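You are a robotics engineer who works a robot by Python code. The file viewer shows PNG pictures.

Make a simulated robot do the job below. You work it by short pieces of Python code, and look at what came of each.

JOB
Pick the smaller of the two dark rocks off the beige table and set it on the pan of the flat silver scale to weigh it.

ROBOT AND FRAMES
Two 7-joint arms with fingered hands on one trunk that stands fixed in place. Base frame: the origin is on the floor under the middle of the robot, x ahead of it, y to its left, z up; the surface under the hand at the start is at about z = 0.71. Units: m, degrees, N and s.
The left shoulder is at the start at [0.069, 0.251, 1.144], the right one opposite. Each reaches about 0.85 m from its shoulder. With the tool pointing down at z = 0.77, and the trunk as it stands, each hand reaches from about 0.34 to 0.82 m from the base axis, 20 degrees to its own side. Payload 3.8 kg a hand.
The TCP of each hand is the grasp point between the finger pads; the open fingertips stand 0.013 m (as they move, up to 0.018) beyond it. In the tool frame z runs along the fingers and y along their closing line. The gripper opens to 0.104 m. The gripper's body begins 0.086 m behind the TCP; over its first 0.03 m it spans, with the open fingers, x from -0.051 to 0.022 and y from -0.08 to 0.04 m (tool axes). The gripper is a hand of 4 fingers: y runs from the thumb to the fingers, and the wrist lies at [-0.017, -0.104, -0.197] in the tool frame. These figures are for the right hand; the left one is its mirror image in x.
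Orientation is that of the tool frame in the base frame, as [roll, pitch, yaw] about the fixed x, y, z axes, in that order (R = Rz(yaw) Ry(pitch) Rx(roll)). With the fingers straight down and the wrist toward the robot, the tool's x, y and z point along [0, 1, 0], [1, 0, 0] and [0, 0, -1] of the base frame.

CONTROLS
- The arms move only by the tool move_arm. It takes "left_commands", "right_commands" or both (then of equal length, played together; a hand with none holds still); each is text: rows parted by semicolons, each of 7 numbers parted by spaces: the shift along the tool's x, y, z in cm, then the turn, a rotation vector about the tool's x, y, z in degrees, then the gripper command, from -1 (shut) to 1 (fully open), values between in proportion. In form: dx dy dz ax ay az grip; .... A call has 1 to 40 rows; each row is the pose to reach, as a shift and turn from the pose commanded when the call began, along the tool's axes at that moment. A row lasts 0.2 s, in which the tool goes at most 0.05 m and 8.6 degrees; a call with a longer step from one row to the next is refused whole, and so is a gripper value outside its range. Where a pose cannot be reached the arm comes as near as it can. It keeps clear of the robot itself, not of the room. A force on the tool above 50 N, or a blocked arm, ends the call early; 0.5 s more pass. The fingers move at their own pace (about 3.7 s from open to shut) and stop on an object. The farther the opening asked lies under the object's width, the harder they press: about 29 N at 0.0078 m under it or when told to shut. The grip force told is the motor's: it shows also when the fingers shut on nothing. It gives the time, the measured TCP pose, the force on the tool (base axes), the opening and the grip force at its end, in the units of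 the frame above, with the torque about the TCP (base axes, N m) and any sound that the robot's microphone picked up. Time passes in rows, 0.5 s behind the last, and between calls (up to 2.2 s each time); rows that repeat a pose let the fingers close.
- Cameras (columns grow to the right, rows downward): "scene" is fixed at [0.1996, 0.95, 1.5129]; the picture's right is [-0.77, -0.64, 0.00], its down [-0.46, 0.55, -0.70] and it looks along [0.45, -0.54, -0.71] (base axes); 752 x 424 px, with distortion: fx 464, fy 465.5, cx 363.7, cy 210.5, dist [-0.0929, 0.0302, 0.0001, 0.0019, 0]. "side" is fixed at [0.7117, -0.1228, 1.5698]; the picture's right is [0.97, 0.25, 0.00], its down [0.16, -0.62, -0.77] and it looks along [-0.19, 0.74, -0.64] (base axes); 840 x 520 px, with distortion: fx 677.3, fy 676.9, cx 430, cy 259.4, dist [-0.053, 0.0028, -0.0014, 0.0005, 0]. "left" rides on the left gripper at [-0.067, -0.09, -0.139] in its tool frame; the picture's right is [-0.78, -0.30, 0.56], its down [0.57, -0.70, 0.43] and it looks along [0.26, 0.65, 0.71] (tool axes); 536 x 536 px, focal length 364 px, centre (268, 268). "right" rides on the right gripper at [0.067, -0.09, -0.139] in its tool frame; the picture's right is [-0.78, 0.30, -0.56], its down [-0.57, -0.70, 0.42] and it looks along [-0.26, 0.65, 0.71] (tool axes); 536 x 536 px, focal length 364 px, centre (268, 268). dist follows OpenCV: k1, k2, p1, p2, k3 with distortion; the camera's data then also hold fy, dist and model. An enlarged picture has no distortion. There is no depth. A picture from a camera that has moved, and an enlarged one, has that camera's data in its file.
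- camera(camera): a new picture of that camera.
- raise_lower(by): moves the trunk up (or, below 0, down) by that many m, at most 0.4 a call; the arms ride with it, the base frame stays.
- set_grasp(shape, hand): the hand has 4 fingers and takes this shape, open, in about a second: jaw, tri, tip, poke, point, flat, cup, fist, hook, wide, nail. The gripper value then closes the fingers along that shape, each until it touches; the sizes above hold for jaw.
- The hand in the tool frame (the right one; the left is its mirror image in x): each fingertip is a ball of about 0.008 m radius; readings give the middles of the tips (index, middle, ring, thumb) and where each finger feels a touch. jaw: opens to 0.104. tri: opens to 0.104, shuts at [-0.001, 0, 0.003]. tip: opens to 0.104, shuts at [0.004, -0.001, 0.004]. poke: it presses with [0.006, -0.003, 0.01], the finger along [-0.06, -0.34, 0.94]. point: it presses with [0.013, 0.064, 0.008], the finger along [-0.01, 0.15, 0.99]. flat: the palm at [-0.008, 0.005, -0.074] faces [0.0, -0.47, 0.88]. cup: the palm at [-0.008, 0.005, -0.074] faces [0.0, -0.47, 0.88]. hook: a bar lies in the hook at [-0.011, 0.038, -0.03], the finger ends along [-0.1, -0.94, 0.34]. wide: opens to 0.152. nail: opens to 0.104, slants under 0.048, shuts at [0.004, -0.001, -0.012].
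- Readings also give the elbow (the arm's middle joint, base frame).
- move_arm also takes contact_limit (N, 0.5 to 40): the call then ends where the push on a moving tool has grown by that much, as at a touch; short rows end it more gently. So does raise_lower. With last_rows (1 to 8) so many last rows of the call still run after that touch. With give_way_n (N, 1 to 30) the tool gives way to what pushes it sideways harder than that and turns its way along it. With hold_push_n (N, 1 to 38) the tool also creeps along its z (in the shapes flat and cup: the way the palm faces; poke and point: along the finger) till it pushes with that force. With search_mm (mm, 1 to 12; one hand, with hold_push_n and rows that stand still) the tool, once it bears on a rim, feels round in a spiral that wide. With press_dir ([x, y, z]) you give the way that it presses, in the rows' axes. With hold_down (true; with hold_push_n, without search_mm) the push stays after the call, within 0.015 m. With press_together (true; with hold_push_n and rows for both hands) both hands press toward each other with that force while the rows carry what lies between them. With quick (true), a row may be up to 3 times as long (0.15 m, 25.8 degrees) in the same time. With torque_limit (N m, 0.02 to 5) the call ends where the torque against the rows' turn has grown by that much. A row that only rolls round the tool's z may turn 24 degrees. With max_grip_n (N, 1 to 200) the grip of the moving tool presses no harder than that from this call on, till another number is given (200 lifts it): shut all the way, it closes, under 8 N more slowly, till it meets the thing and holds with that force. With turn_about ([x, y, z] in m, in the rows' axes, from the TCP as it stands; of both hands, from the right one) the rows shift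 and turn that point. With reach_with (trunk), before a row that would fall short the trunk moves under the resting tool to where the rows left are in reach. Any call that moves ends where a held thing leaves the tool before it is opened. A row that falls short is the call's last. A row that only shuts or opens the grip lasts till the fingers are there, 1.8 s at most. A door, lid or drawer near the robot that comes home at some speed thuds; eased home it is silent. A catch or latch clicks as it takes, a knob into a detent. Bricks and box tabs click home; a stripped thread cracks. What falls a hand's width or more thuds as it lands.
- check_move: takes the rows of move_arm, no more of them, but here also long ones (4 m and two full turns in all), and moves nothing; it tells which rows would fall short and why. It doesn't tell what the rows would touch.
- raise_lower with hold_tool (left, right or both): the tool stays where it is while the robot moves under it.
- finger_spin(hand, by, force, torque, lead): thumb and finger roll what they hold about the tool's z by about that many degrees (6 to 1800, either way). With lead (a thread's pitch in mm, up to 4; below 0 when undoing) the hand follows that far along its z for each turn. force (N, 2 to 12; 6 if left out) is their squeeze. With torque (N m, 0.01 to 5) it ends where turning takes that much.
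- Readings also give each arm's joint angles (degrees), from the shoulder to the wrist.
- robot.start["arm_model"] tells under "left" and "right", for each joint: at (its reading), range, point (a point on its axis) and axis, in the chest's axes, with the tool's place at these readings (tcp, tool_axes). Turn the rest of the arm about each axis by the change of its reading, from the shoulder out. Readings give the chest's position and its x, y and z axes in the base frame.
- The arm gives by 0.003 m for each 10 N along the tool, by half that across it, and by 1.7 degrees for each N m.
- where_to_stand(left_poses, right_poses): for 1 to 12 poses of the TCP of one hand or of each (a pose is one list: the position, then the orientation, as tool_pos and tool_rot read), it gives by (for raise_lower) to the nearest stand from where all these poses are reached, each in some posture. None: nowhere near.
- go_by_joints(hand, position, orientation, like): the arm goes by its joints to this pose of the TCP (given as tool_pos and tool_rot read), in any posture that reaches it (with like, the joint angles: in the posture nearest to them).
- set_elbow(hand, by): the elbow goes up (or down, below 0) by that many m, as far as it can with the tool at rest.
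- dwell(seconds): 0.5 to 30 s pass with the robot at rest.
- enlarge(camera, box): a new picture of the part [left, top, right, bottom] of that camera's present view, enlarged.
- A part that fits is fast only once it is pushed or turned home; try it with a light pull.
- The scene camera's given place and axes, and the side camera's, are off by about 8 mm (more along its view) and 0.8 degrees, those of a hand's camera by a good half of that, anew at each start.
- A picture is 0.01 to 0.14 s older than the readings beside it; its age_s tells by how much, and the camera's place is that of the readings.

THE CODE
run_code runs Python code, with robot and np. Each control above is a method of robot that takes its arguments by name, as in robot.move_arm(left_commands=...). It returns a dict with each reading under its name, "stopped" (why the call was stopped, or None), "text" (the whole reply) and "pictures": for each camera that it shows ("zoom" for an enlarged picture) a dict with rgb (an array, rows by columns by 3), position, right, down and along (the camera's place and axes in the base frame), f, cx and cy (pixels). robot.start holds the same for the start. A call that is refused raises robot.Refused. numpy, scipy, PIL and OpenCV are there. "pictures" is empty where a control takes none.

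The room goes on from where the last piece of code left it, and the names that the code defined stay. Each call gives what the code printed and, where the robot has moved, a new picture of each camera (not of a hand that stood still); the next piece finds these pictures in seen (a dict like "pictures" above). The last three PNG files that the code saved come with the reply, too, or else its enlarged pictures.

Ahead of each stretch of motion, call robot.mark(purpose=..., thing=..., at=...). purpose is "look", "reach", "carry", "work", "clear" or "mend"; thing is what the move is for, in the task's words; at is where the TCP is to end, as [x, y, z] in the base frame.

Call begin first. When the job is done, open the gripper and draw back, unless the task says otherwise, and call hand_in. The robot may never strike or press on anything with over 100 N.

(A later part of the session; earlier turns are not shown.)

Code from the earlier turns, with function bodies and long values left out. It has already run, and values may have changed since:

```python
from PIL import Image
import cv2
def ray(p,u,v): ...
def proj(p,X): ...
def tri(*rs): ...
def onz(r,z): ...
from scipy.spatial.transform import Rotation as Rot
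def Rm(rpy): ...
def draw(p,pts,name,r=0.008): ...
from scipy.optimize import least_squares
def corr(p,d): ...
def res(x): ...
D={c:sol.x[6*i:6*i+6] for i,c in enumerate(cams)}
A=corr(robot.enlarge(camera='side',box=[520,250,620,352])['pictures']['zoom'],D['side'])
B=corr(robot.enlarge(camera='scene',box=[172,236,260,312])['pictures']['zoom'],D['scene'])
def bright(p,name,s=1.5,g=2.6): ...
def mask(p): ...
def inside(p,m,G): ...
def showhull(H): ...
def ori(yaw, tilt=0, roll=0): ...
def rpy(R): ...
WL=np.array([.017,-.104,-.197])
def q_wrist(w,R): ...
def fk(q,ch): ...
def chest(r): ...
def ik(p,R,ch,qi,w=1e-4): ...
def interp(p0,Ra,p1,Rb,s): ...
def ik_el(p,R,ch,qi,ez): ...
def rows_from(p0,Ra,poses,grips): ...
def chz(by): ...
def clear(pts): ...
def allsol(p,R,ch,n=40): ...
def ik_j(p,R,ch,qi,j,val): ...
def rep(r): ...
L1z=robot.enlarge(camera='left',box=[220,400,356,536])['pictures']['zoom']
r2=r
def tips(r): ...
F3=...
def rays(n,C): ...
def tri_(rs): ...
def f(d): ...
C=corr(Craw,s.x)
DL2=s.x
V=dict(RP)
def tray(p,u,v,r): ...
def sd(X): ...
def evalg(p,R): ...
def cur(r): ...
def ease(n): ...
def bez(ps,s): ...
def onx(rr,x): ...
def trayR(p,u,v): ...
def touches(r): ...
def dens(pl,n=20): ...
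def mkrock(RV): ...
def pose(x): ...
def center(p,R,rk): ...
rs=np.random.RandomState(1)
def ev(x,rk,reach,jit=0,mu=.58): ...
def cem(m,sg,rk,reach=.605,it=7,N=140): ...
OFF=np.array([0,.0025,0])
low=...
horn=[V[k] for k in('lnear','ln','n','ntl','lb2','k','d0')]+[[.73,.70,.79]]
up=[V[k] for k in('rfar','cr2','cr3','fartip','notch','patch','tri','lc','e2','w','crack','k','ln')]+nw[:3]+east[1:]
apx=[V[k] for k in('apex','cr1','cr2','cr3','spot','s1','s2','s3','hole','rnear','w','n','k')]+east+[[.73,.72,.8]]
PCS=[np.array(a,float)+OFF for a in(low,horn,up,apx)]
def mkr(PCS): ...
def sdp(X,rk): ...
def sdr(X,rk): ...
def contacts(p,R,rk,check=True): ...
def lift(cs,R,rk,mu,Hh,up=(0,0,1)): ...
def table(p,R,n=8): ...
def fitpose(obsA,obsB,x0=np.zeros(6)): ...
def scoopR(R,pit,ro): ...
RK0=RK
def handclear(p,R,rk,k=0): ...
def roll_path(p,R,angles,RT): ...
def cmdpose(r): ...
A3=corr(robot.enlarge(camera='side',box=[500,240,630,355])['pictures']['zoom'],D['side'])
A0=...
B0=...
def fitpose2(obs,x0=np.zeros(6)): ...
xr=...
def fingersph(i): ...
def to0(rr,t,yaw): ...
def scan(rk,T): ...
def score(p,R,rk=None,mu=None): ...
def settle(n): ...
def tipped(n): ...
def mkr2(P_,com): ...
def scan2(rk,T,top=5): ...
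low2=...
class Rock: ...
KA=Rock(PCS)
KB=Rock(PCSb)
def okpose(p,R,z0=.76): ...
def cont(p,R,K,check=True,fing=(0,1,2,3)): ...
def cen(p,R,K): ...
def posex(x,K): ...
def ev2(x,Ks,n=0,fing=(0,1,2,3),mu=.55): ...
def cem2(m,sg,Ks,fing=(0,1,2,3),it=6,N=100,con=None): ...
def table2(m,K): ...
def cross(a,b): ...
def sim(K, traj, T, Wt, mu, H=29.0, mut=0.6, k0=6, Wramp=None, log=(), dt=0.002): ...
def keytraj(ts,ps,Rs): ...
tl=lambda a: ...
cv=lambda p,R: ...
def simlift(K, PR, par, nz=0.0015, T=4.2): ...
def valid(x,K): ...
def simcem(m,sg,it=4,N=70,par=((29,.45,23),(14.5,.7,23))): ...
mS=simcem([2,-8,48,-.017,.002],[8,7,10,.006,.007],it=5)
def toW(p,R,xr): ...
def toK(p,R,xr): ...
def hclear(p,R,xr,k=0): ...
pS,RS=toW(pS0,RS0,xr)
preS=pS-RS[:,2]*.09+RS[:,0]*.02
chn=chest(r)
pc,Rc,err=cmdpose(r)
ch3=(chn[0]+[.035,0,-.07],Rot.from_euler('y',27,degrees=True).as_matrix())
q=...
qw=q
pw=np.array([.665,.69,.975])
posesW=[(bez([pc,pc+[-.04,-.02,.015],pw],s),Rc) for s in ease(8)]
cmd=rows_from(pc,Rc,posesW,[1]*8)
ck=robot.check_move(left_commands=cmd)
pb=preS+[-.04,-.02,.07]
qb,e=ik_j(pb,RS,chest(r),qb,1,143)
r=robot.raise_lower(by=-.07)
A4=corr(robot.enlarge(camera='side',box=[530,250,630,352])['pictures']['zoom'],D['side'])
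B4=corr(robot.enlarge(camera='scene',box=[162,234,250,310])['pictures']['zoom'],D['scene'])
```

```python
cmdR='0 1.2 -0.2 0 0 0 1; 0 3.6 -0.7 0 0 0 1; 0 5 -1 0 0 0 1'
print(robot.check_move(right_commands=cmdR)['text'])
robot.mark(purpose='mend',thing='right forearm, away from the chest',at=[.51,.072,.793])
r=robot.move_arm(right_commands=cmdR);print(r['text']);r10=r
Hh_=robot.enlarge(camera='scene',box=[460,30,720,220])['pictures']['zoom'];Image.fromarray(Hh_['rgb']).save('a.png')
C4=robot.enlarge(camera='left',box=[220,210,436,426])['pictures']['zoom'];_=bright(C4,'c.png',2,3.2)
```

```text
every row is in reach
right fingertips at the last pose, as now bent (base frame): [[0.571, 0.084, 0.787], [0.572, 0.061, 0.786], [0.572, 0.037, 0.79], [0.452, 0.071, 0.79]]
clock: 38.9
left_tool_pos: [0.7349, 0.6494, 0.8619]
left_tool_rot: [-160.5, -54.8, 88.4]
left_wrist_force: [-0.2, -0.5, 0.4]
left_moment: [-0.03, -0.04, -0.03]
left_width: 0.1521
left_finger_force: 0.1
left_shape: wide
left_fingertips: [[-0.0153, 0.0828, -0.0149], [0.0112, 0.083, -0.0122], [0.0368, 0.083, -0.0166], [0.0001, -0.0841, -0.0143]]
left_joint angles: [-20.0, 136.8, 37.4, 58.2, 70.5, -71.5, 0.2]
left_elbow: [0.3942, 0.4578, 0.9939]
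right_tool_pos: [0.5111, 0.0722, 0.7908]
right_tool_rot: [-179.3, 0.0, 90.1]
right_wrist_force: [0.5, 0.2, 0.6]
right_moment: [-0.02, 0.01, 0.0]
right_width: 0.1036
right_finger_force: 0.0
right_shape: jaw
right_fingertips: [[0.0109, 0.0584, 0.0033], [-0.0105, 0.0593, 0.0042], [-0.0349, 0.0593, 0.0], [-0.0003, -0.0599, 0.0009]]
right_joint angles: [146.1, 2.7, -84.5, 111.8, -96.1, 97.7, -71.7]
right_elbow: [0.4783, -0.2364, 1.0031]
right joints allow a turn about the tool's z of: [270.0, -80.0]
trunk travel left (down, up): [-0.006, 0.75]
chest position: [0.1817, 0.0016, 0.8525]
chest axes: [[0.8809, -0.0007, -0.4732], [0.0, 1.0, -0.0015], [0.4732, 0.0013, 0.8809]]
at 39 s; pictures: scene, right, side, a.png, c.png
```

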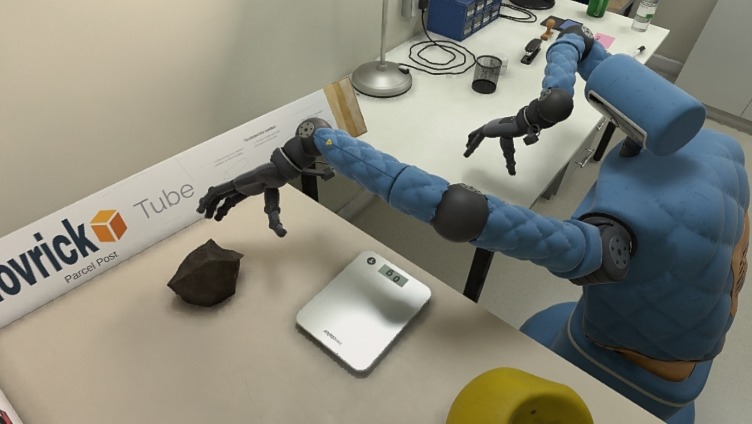

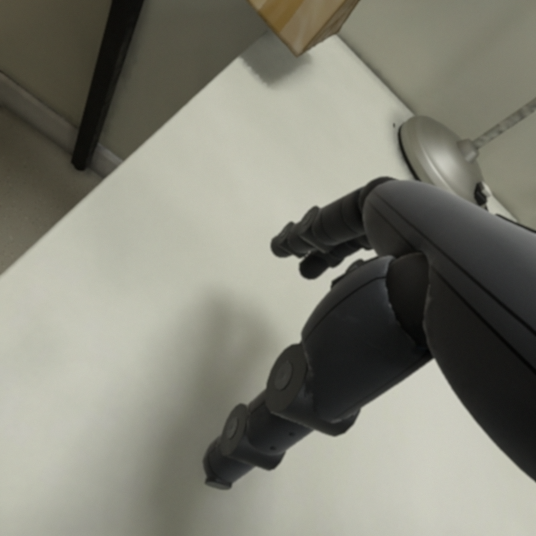

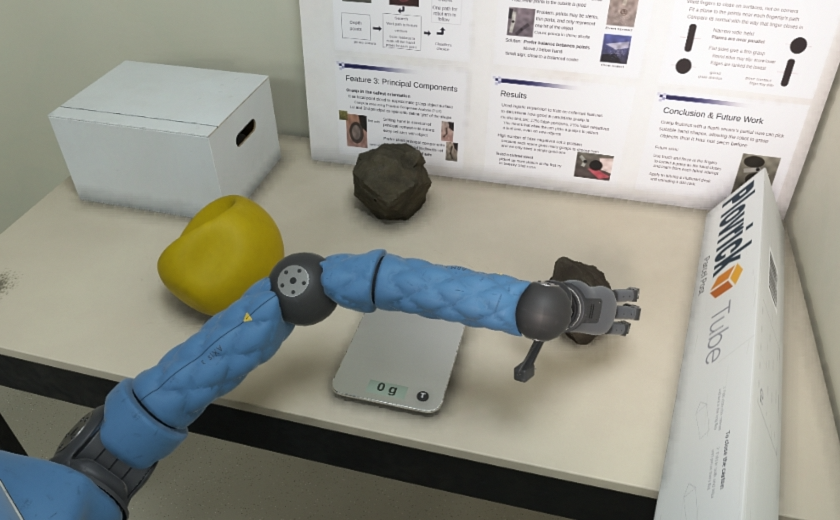

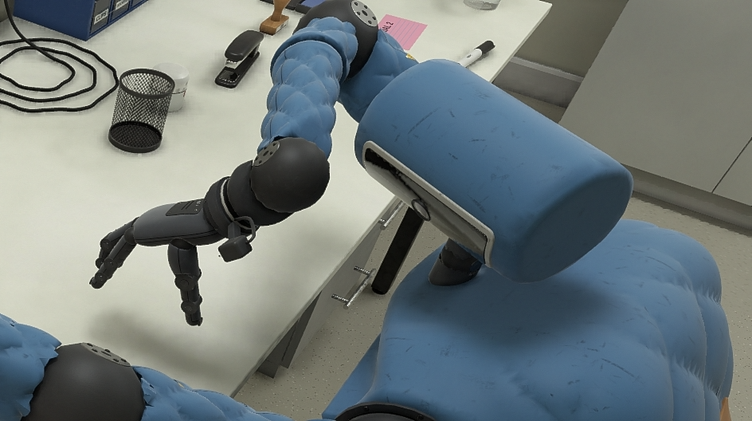

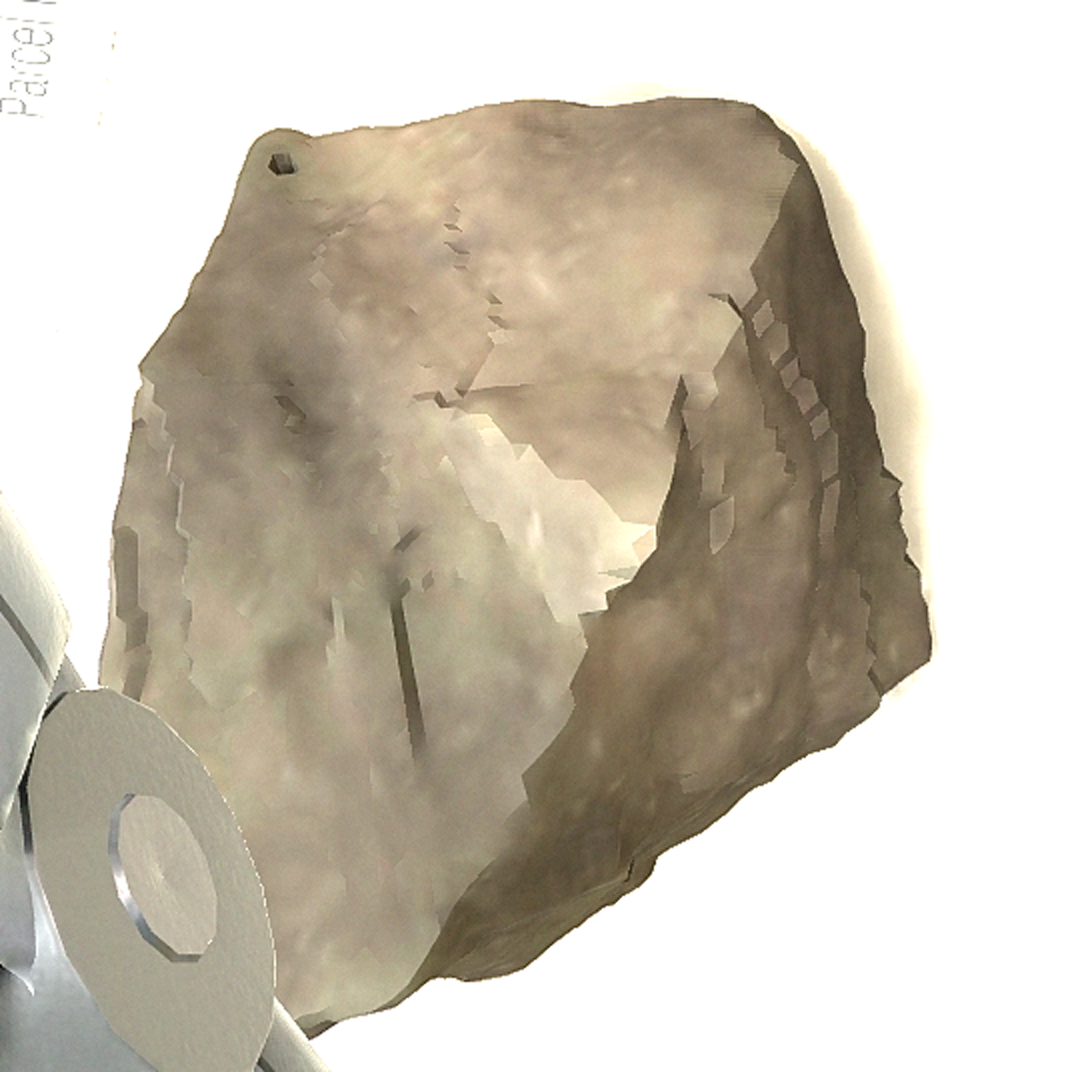

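```python
oA=(A4,1.5,{'fartip':(500,52),'rfar':(811,177),'cr2':(672,194),'ntl':(612,713),'notch':(448,92)},(A,1.5,{**A0,'notch':(445,80)}))
oB=(B4,2,{'rfar':(317,563),'apex':(817,52),'cr1':(809,95),'fartip':(808,279),'notch':(890,280),'lbot':(1077,653),'patch':(941,459),'lnear':(1185,230)},(B,2,B0))
xr=fitpose2([oA,oB])
# hand camera with the mount correction found before
R2_=Rm(r2['left_tool_rot']);Rn_=Rm(r['left_tool_rot']);dC=np.r_[Rn_@R2_.T@DL2[:3],Rn_@R2_.T@DL2[3:]]
obC={'hole':(282,163),'crack':(420,745),'lnear':(660,535),'ln':(580,615),'n':(445,402),'spot':(291,408),'k':(405,540),'apex':(141,368),'cr1':(125,528),'ntl':(800,165),'lbot':(930,655),'d0':(497,320),'d1':(455,248),'tri':(630,870)}
Rr=Rot.from_rotvec(xr[3:]).as_matrix();TW=lambda X:(X-RK0['com'])@Rr.T+RK0['com']+xr[:3]
def f(d):
    Cc=corr(C4,d);return np.r_[d[:3]/.004,d[3:]/np.radians(.4),np.concatenate([(proj(Cc,TW(V[k]))[0]*2-uv)/8 for k,uv in obC.items()])]
s=least_squares(f,np.zeros(6),loss='soft_l1',x_scale=.01);print(s.x[:3],np.degrees(s.x[3:]),dC[:3]);print(dict(zip(obC,(s.fun[6:].reshape(-1,2)*8).round(0).tolist())));C4c=corr(C4,s.x)
def rayK(cam,u,v):
    o,d=ray(cam,u,v);return (o-RK0['com']-xr[:3])@Rr+RK0['com'],d@Rr
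for k,uv in obC.items():
    if k in F3:print(k,V[k],tri(rayK(C4c,uv[0]/2,uv[1]/2),*rays(k,C)))
eC=dens(np.array([(300,842),(297,780),(310,735),(325,695),(303,650),(283,615),(287,560),(275,535),(272,430),(262,365),(285,300),(335,245),(365,160),(398,108)])/2)
for a in[(635,575),(607,595),(582,650),(572,705),(525,778),(525,805),(480,875),(440,935),(400,1000),(340,1018)]:
    ra=rayK(C4c,a[0]/2,a[1]/2);c=[tri_([ra,ray(C,*uv)]) for uv in eC];k=np.argmin([np.linalg.norm(x[1]) for x in c]);print(a,c[k][0].round(4),np.linalg.norm(c[k][1]).round(5),'model sd',KA.sd(c[k][0]+OFF).round(4))
im=bright(C4,'c.png',2,3.2)
for a in PCS:
    uv=(proj(C4c,TW(a-OFF))*2).astype(np.int32);cv2.polylines(im,[cv2.convexHull(uv)],True,(255,0,0),1)
Image.fromarray(im).save('c.png')
```

```text
[0.0171 0.0088 0.0001] [ 0.19  0.09 10.69] 4.912755759336619
[-0.00127295  0.00296643  0.00050381] [0.11110203 0.02701236 0.0813639 ] [-0.00516294  0.0019512  -0.00035247]
{'hole': [1.0, -3.0], 'crack': [4.0, 2.0], 'lnear': [-13.0, 4.0], 'ln': [7.0, -7.0], 'n': [-2.0, -7.0], 'spot': [-0.0, 9.0], 'k': [3.0, -4.0], 'apex': [-7.0, 5.0], 'cr1': [-3.0, -2.0], 'ntl': [4.0, 4.0], 'lbot': [-22.0, 28.0], 'd0': [-8.0, -4.0], 'd1': [8.0, 7.0], 'tri': [46.0, -90.0]}
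hole [0.7804 0.6795 0.8123] (array([0.7803, 0.6795, 0.8125]), [0.0003, 0.0001, 0.0002])
crack [0.6993 0.6916 0.8382] (array([0.6993, 0.6913, 0.8386]), [0.0003, 0.0003, 0.0])
lnear [0.6971 0.6597 0.8141] (array([0.6972, 0.6598, 0.8134]), [0.0009, 0.0006, 0.0011, 0.0001])
ln [0.7    0.6775 0.8167] (array([0.6997, 0.6768, 0.8179]), [0.0004, 0.0003, 0.0005])
n [0.7284 0.6679 0.8196] (array([0.7281, 0.6681, 0.8196]), [0.0005, 0.0007, 0.0007])
spot [0.7401 0.6778 0.8338] (array([0.7405, 0.6778, 0.8334]), [0.0008, 0.0003, 0.0005])
k [0.7193 0.6798 0.8291] (array([0.7191, 0.6796, 0.8296]), [0.0003, 0.0002, 0.0003])
cr1 [0.7439 0.6919 0.8564] (array([0.7438, 0.692 , 0.8563]), [0.0003, 0.0003, 0.0001, 0.0])
ntl [0.7304 0.6575 0.7657] (array([0.7305, 0.6571, 0.7661]), [0.0004, 0.0003, 0.0003])
lbot [0.6847 0.7175 0.7666] (array([0.6855, 0.7176, 0.7642]), [0.0028, 0.0008, 0.0038, 0.0006])
d0 [0.7354 0.6671 0.8085] (array([0.7354, 0.6677, 0.8077]), [0.0006, 0.0008, 0.0003])
d1 [0.7473 0.6702 0.8042] (array([0.7474, 0.6694, 0.805 ]), [0.0007, 0.0008, 0.0002])
tri [0.6857 0.7068 0.8078] (array([0.6813, 0.7068, 0.8162]), [0.0039, 0.0051, 0.0028])
(635, 575) [0.6997 0.6744 0.8107] 0.0 model sd -0.0006
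(607, 595) [0.6945 0.6624 0.8207] 0.0 model sd 0.0072
(582, 650) [0.6967 0.6801 0.8193] 4e-05 model sd 0.0012
(572, 705) [0.6924 0.6825 0.8233] 5e-05 model sd 0.0029
(525, 778) [0.6892 0.6879 0.8312] 1e-05 model sd 0.0012
(525, 805) [0.6878 0.6925 0.8314] 1e-05 model sd -0.0002
(480, 875) [0.6965 0.7415 0.826 ] 6e-05 model sd -0.0068
(440, 935) [0.6818 0.7009 0.8461] 0.0 model sd -0.0026
(400, 1000) [0.678  0.6995 0.8545] 0.00074 model sd 0.002
(340, 1018) [0.6764 0.6888 0.8634] 5e-05 model sd 0.0154
at 39 s; pictures: c.png
```

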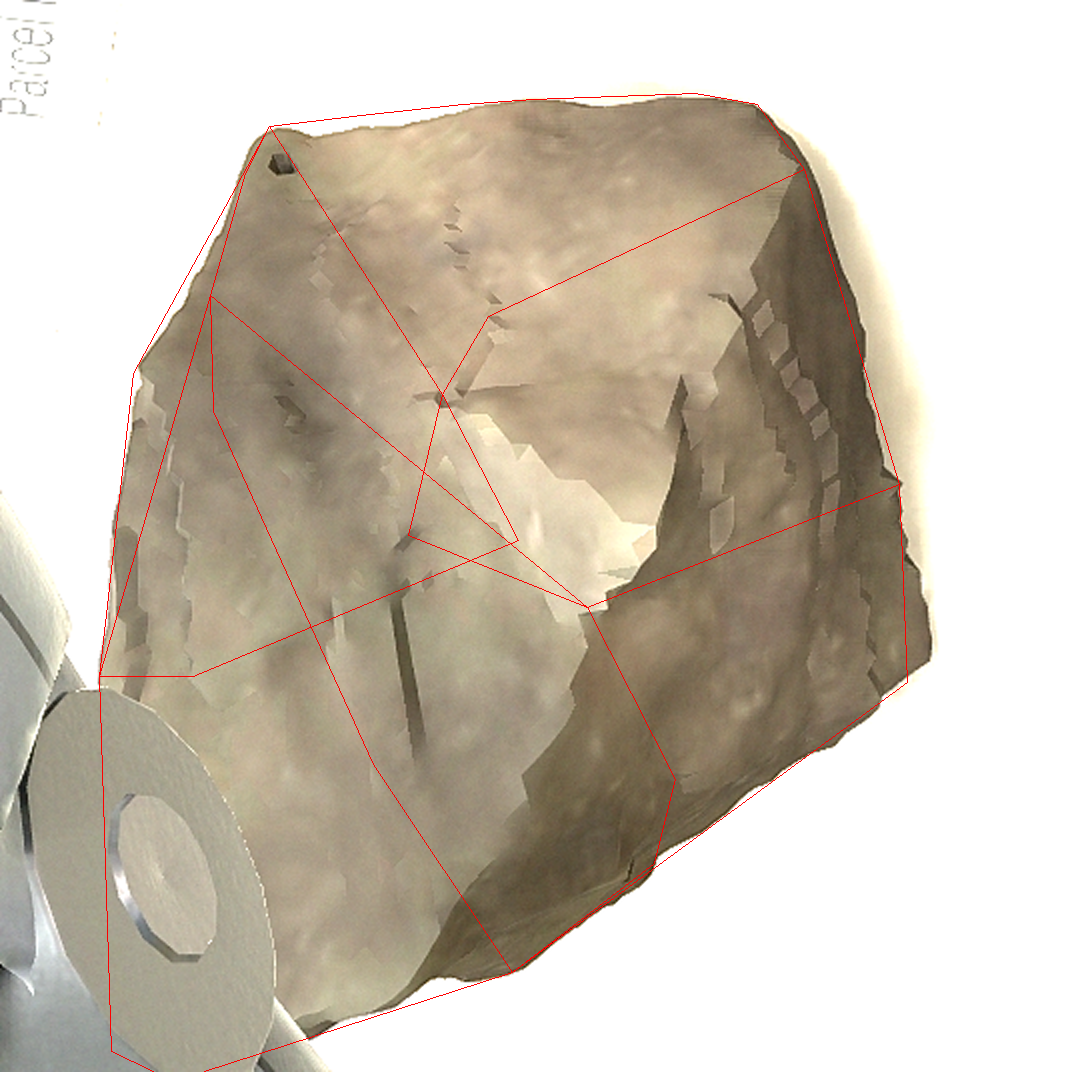

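```python
L1c=corr(L1z,DL2)
e1=dens(np.array([(412,118),(420,128),(421,195),(428,225),(441,270),(443,310),(453,350),(453,440)],float))
e3=dens(np.array([(891,226),(897,250),(912,280),(928,295),(945,345),(965,378),(972,430),(982,470),(983,510)])/1.5)
for a in[(880,500),(880,450),(882,400),(870,360),(870,310),(860,275),(864,222)]:
    ra=ray(A,a[0]/1.5,a[1]/1.5);o=[]
    for rr_ in([ray(L1c,*uv) for uv in e1],[rayK(A3,*uv) for uv in e3]):
        c=[tri_([ra,x]) for x in rr_];k=np.argmin([np.linalg.norm(x[1]) for x in c]);o+=[c[k][0].round(4),np.linalg.norm(c[k][1]).round(4)]
    print(a,*o)
for b,b4 in(((390,595),(410,656)),((440,628),(467,684)),((470,680),(492,724)),((735,797),(790,803)),((660,772),(722,793)),((800,675),(858,662)),((660,465),(708,466)),((740,610),(798,603)),((570,652),(632,668))):print(b,tri(ray(B,b[0]/2,b[1]/2),rayK(B4,b4[0]/2,b4[1]/2)))
print('horn low',tri(ray(A,497/1.5,642/1.5),rayK(C4c,728/2,300/2)),tri(ray(A,480/1.5,590/1.5),rayK(C4c,682/2,378/2)))
```

```text
(880, 500) [0.7921 0.6987 0.8073] 0.0014 [0.7907 0.6925 0.8124] 0.0001
(880, 450) [0.7893 0.7019 0.8178] 0.0001 [0.7897 0.7055 0.8147] 0.0001
(882, 400) [0.7887 0.7144 0.8206] 0.0 [0.7887 0.7149 0.8202] 0.0001
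(870, 360) [0.7846 0.7143 0.8313] 0.0001 [0.7855 0.7256 0.8213] 0.0
(870, 310) [0.7846 0.7411 0.8218] 0.0 [0.7848 0.7441 0.819 ] 0.0001
(860, 275) [0.7826 0.7615 0.8136] 0.0 [0.7826 0.7614 0.8136] 0.0001
(864, 222) [0.7826 0.7816 0.8118] 0.0 [0.7831 0.7874 0.8065] 0.0005
(390, 595) (array([0.7718, 0.7835, 0.7848]), [0.0001, 0.0001])
(440, 628) (array([0.7635, 0.7808, 0.7793]), [0.0003, 0.0003])
(470, 680) (array([0.7628, 0.7801, 0.7649]), [0.0008, 0.0008])
(735, 797) (array([0.7131, 0.763 , 0.756 ]), [0.0, 0.0])
(660, 772) (array([0.7168, 0.7719, 0.7696]), [0.0008, 0.0008])
(800, 675) (array([0.6968, 0.7511, 0.796 ]), [0.0001, 0.0001])
(660, 465) (array([0.7115, 0.7545, 0.846 ]), [0.0003, 0.0003])
(740, 610) (array([0.7008, 0.755 , 0.8156]), [0.0002, 0.0002])
(570, 652) (array([0.7161, 0.778 , 0.8147]), [0.0001, 0.0001])
horn low (array([0.7176, 0.6563, 0.7879]), [0.0001, 0.0001]) (array([0.7127, 0.6604, 0.7976]), [0.0004, 0.0004])
at 39 s; pictures: none, as the robot has not moved
```

```python
ne=[[.7718,.7835,.7848],[.7628,.7801,.7649],[.7161,.772,.8147],[.686,.7176,.762]]
lowc=low2+ne+[[.755,.765,.761]];lowd=low+ne+[[.768,.765,.761],[.77,.70,.763],[.786,.70,.79]]
hornc=horn+[[.7176,.6563,.7879]];upc=up+[[.6924,.6825,.8233],[.6892,.6879,.8312]]
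KAo,KBo=KA,KB
KA=Rock([np.array(a,float)+OFF for a in(lowd,hornc,upc,apx)]);KB=Rock([np.array(a,float)+OFF for a in(lowc,hornc,upc,apx)]);print(KA.com,KB.com)
chn=chest(r);SH=fk(np.array(r['left_joint angles']),chn)[2][1];print(SH)
valid0=valid
def valid(x,K):
    v=valid0(x,K)
    if v is None:return None
    p,R=toW(*v,xr)
    if np.linalg.norm(p+R@WL-SH)>.608 or hclear(p,R,xr).min()<.0035:return None
    return v
mS=simcem(mS,[4,4,4,.004,.004],it=4,N=80,par=((29,.4,23),(14.5,.6,23)))
p,R=posex(mS,KA);pS,RS=toW(p,R,xr);print(p,pS,rpy(RS),hclear(pS,RS,xr),np.linalg.norm(pS+RS@WL-SH))
for c in cont(p,R,KA,False):print('    ',c[0],c[1].round(3),c[2].round(2),int(c[3]),int(c[4]))
par3=[(Hh,mu,Wt) for Hh,mu in((29,.45),(14.5,.7),(29,.35),(14.5,.5)) for Wt in(19,24) for _ in range(6)]
for K in(KA,KB):
    ok,sl,ro=simlift(K,[(p,R)],par3);print(ok[0].reshape(8,6).sum(1),(sl[0].reshape(8,6).mean(1)*1e3).round(0),ro[0].reshape(8,6).mean(1).round(0))
```

```text
[0.73410817 0.7237045  0.80650905] [0.73289943 0.72358741 0.80754344]
[0.19678492 0.25038969 0.84515981]
0 valid 0.15 ok 0.13 [  1.868 -10.209  57.493  -0.016  -0.001] [0.06 0.07 0.07 0.09 0.09]
1 valid 0.52 ok 0.26 [  1.087 -10.58   58.668  -0.015  -0.001] [0.09 0.09 0.09 0.1  0.11]
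2 valid 0.71 ok 0.25 [  2.4   -10.775  59.94   -0.016  -0.003] [0.09 0.1  0.11 0.12 0.41]
3 valid 0.58 ok 0.25 [  2.397 -10.915  60.     -0.017  -0.004] [0.11 0.11 0.11 0.12 0.4 ]
[0.72433446 0.71163095 0.79525361] [0.74362774 0.71905775 0.79525361] [-158.91, -58.25, 84.93] [0.008 0.013 0.016 0.007 0.013 0.006] 0.5891628094714012
     0 [0.779 0.681 0.792] [-0.76  0.5   0.42] 19 13
     1 [0.79  0.687 0.81 ] [-1.    0.01 -0.01] 17 21
     2 [0.787 0.729 0.814] [-1. -0.  0.] 45 24
     3 [0.687 0.709 0.804] [0.97 0.23 0.05] 41 52
[1 6 6 1 5 1 0 0] [ 6.  7.  5. 15.  7. 24. 23. 27.] [ 3.  5.  5. 18.  4. 17. 21. 17.]
[4 4 5 0 6 0 0 0] [ 7.  9.  6. 18. 14. 27. 22. 25.] [ 4.  8.  6. 20.  8. 18. 21. 18.]
at 39 s; pictures: none, as the robot has not moved
```

```python
def simlift(K,PR,par,nz=.0015,T=4.2):
    ps=np.array([p for p,R in PR for _ in par])+rs.normal(0,nz,(len(PR)*len(par),3));Rs=np.array([R for p,R in PR for _ in par]);g=np.array(list(par)*len(PR))
    o=sim(K,keytraj([0,2.2,3.5,9],[ps,ps,ps+[0,0,.04],ps+[0,0,.04]],[Rs]*4),T+.01,g[:,2],g[:,1],g[:,0],k0=2);e=o[T]
    slip=np.linalg.norm(e['rel']-o[0]['rel'],axis=1);rot=np.degrees(np.linalg.norm(Rot.from_matrix(e['Q']).as_rotvec(),axis=1))
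    ok=(e['tab']<.1)&(o[4.0]['tab']<.1)&(e['x'][:,2]>K.com[2]+.012)
    sh=(len(PR),len(par));return ok.reshape(sh),slip.reshape(sh),rot.reshape(sh)
def valid(x,K):
    v=valid0(x,K)
    if v is None:return None
    p,R=toW(*v,xr);h=hclear(p,R,xr)
    if np.linalg.norm(p+R@WL-SH)>.61 or h.min()<.002 or h[-1]<.005:return None
    return v
def simcem(m,sg,Ks,it=4,N=70,par=((29,.45,23),(14.5,.7,23))):
    m=np.array(m,float);Cv=np.diag(np.array(sg,float)**2);floor=np.diag(np.array([1.2,1.2,1.2,.0008,.0008])**2)
    for k in range(it):
        X=[];PR=[];n=0
        while len(X)<N and n<N*60:
            n+=1;x=rs.multivariate_normal(m,Cv+floor);v=valid(x,KA)
            if v:X.append(x);PR.append(v)
        X=np.array(X);s=0;oks=[]
        for K in Ks:
            ok,sl,ro=simlift(K,PR,list(par));s=s+(ok-sl*15-ro/60).mean(1)/len(Ks);oks+=list(ok.mean(0))
        e=X[np.argsort(-s)[:N//6]];m=e.mean(0);Cv=np.cov(e.T);print(k,'valid',round(N/n,2),'ok',np.round(oks,2),m.round(3),np.sort(s)[-5:].round(2))
    return m
mS=simcem([2,-11,57,-.014,.001],[5,5,5,.005,.005],[KA,KB,KAo],it=5,N=90)
p,R=posex(mS,KA);pS,RS=toW(p,R,xr);print(p,pS,rpy(RS),hclear(pS,RS,xr),np.linalg.norm(pS+RS@WL-SH))
for c in cont(p,R,KA,False):print('    ',c[0],c[1].round(3),c[2].round(2),int(c[3]),int(c[4]))
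for K in(KA,KB,KAo):
    ok,sl,ro=simlift(K,[(p,R)],par3);print(ok[0].reshape(8,6).sum(1),(sl[0].reshape(8,6).mean(1)*1e3).round(0),ro[0].reshape(8,6).mean(1).round(0))
```

```text
0 valid 0.28 ok [0.3  0.11 0.41 0.13 0.48 0.31] [ 0.132 -8.776 55.738 -0.016  0.002] [0.51 0.52 0.55 0.67 0.74]
1 valid 0.71 ok [0.81 0.4  0.69 0.29 0.87 0.74] [-0.067 -8.199 55.39  -0.016  0.001] [0.73 0.74 0.77 0.77 0.8 ]
2 valid 0.8 ok [0.91 0.54 0.8  0.57 0.98 0.88] [ 0.04  -8.288 56.149 -0.016  0.002] [0.8  0.81 0.81 0.82 0.83]
3 valid 0.8 ok [0.92 0.42 0.89 0.42 0.94 0.86] [ 0.003 -7.422 55.579 -0.016  0.002] [0.77 0.77 0.78 0.8  0.82]
4 valid 0.8 ok [0.93 0.54 0.89 0.61 0.99 0.89] [ 0.567 -7.878 55.91  -0.017  0.002] [0.78 0.78 0.79 0.8  0.8 ]
[0.72669291 0.71551232 0.79264791] [0.74522498 0.72330935 0.79264791] [-166.13, -55.12, 89.81] [0.007 0.013 0.012 0.006 0.008 0.009] 0.5871320524209381
     0 [0.783 0.684 0.795] [-0.7   0.58  0.41] 20 11
     1 [0.79  0.692 0.812] [-1.    0.01 -0.06] 17 23
     2 [0.787 0.733 0.813] [-0.99 -0.1   0.03] 45 26
     3 [0.695 0.683 0.82 ] [0.78 0.47 0.4 ] 16 44
[6 6 6 1 6 0 0 0] [ 6.  8.  6. 16.  8. 26. 24. 27.] [ 4.  6.  5. 18.  5. 18. 20. 17.]
[6 1 6 2 0 0 0 0] [ 7. 18.  7. 14. 25. 28. 21. 26.] [ 4. 16.  6. 17. 17. 17. 21. 17.]
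[6 6 6 6 5 4 5 0] [ 7. 11.  7.  8. 16. 16. 13. 29.] [ 3.  7.  5.  7. 10. 10. 11. 17.]
at 39 s; pictures: none, as the robot has not moved
```

```python
pc,Rc,err=cmdpose(r);print(pc,err);assert err<.01
poses=[(bez([pc,pS-RS[:,2]*.075+RS[:,0]*.006,pS-RS[:,2]*.04,pS],s),interp(pc,Rc,pS,RS,min(1,s/.5))[1]) for s in ease(13)]
cl=np.array([hclear(p,R,xr) for p,R in poses]);print(cl.min(0));assert cl.min()>=.004
cmd=rows_from(pc,Rc,poses,[1]*13);ck=robot.check_move(left_commands=cmd);print(ck['text']);assert 'every row' in ck['text']
robot.mark(purpose='reach',thing='the smaller dark rock',at=[float(a) for a in pS])
r=robot.move_arm(left_commands=cmd);print(r['text']);r11=r
A5=corr(robot.enlarge(camera='side',box=[530,250,630,352])['pictures']['zoom'],D['side'])
B5=corr(robot.enlarge(camera='scene',box=[162,234,250,310])['pictures']['zoom'],D['scene'])
_=bright(A5,'a.png',1.5,2.3);_=bright(B5,'b.png',2,3)
```

```text
[0.73601543 0.64835631 0.86190299] 0.0004370557353683413
[0.007 0.013 0.012 0.006 0.008 0.009]
every row is in reach
left fingertips at the last pose, as now bent (base frame): [[0.829, 0.719, 0.777], [0.829, 0.735, 0.797], [0.829, 0.747, 0.821], [0.666, 0.696, 0.812]]
clock: 42.0
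left_tool_pos: [0.7435, 0.7228, 0.7914]
left_tool_rot: [-165.8, -55.2, 89.9]
left_wrist_force: [0.5, -0.8, 0.0]
left_moment: [0.0, -0.03, 0.02]
left_width: 0.1521
left_finger_force: 0.0
left_shape: wide
left_fingertips: [[-0.0153, 0.0828, -0.0149], [0.0112, 0.083, -0.0122], [0.0368, 0.083, -0.0166], [0.0001, -0.0841, -0.0143]]
left_joint angles: [-28.7, 131.3, 36.7, 51.3, 67.7, -55.8, -0.3]
left_elbow: [0.3955, 0.4795, 0.9462]
right_tool_pos: [0.5112, 0.0726, 0.7905]
right_tool_rot: [-179.3, 0.0, 90.1]
right_wrist_force: [0.1, 0.0, -0.6]
right_moment: [-0.02, -0.01, -0.01]
right_width: 0.1036
right_finger_force: 0.2
right_shape: jaw
right_fingertips: [[0.0109, 0.0584, 0.0033], [-0.0105, 0.0593, 0.0042], [-0.0349, 0.0593, 0.0], [-0.0003, -0.0599, 0.0009]]
right_joint angles: [146.0, 2.6, -84.5, 111.8, -96.1, 97.7, -71.7]
right_elbow: [0.479, -0.2333, 1.0]
left joints allow a turn about the tool's z of: [20.0, -80.0]
trunk travel left (down, up): [-0.006, 0.75]
chest position: [0.1817, 0.0018, 0.8525]
chest axes: [[0.8809, -0.0008, -0.4733], [0.0, 1.0, -0.0017], [0.4733, 0.0015, 0.8809]]
at 42 s; pictures: scene, left, side, a.png, b.png
```

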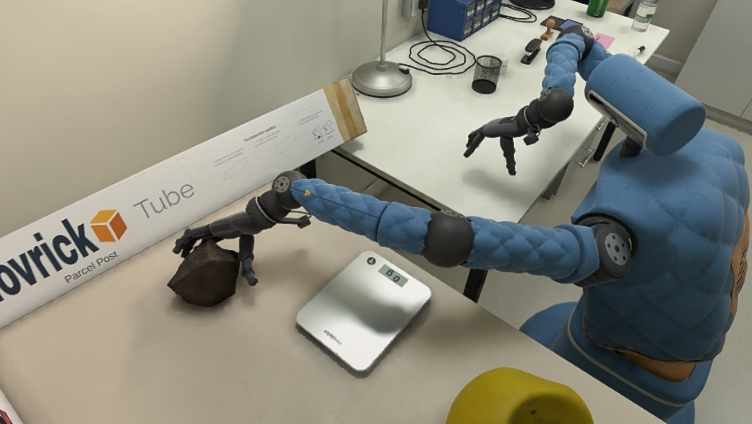

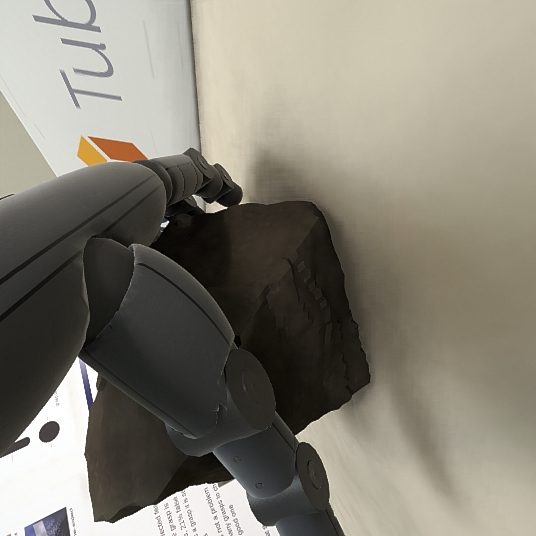

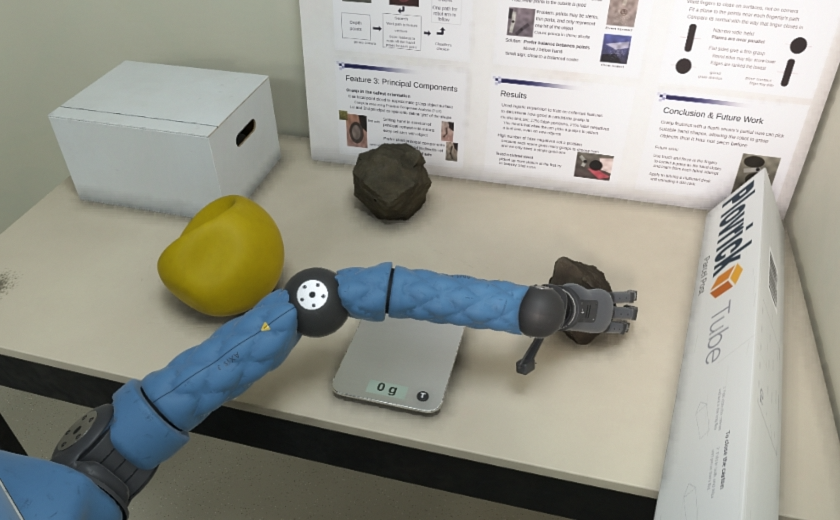

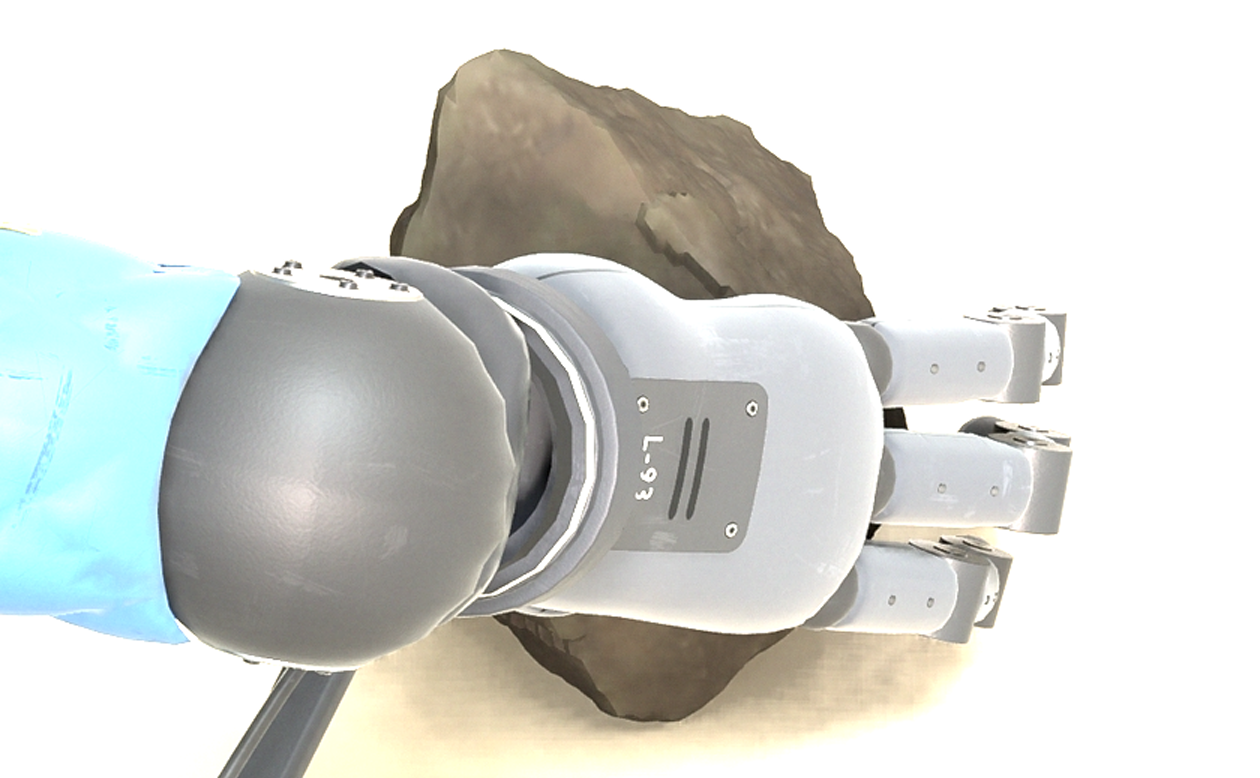

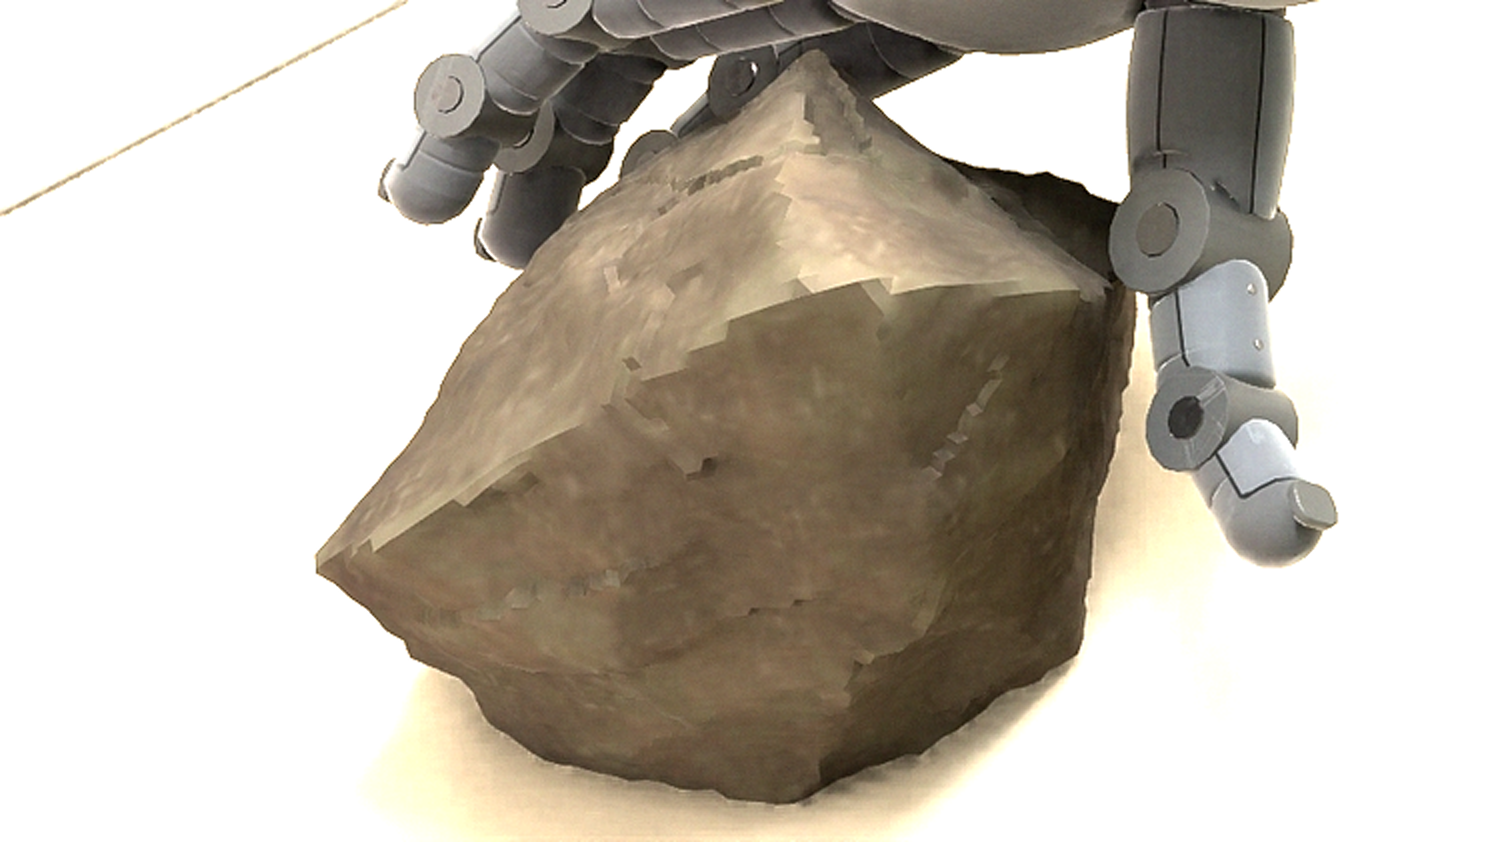

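```python
robot.mark(purpose='reach',thing='the smaller dark rock',at=r['left_tool_pos'])
r=robot.move_arm(left_commands='0.05 0.15 0.05 0 0 0 -1; 0.05 0.15 0.05 0 0 0 -1; 0.05 0.15 0.05 0 0 0 -1');rep(r);r12=r
A5=corr(robot.enlarge(camera='side',box=[530,250,630,352])['pictures']['zoom'],D['side'])
B5=corr(robot.enlarge(camera='scene',box=[162,234,250,310])['pictures']['zoom'],D['scene'])
_=bright(A5,'a.png',1.5,2.3);_=bright(B5,'b.png',2,3)
```

```text
{'stopped': None, 'clock': 43.0, 'left_tool_pos': [0.7448, 0.724, 0.7921], 'left_tool_rot': [-166.0, -55.2, 89.9], 'left_wrist_force': [0.7, -0.9, 0.5], 'left_mean force': [-0.89, -0.46, 0.64], 'left_moment': [-0.04, 0.04, -0.08], 'left_width': 0.136, 'left_finger_force': 0.1, 'left_shape': 'wide', 'left_fingertips': [[-0.0141, 0.071, -0.0052], [0.0109, 0.0715, -0.003], [0.0352, 0.0706, -0.0061], [0.0003, -0.0819, -0.0134]], 'left_touch': [[-0.0088, 0.0522, -0.038], None, None, [-0.0099, -0.0349, -0.0487]], 'left_joint angles': [-29.0, 131.5, 36.9, 50.8, 68.0, -55.5, -0.7], 'left_elbow': [0.3974, 0.4823, 0.9486], 'right_tool_pos': [0.5113, 0.0725, 0.7904], 'trunk travel left (down, up)': [-0.006, 0.75], 'chest position': [0.1816, 0.0017, 0.8525]}
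at 43 s; pictures: scene, left, side, a.png, b.png
```

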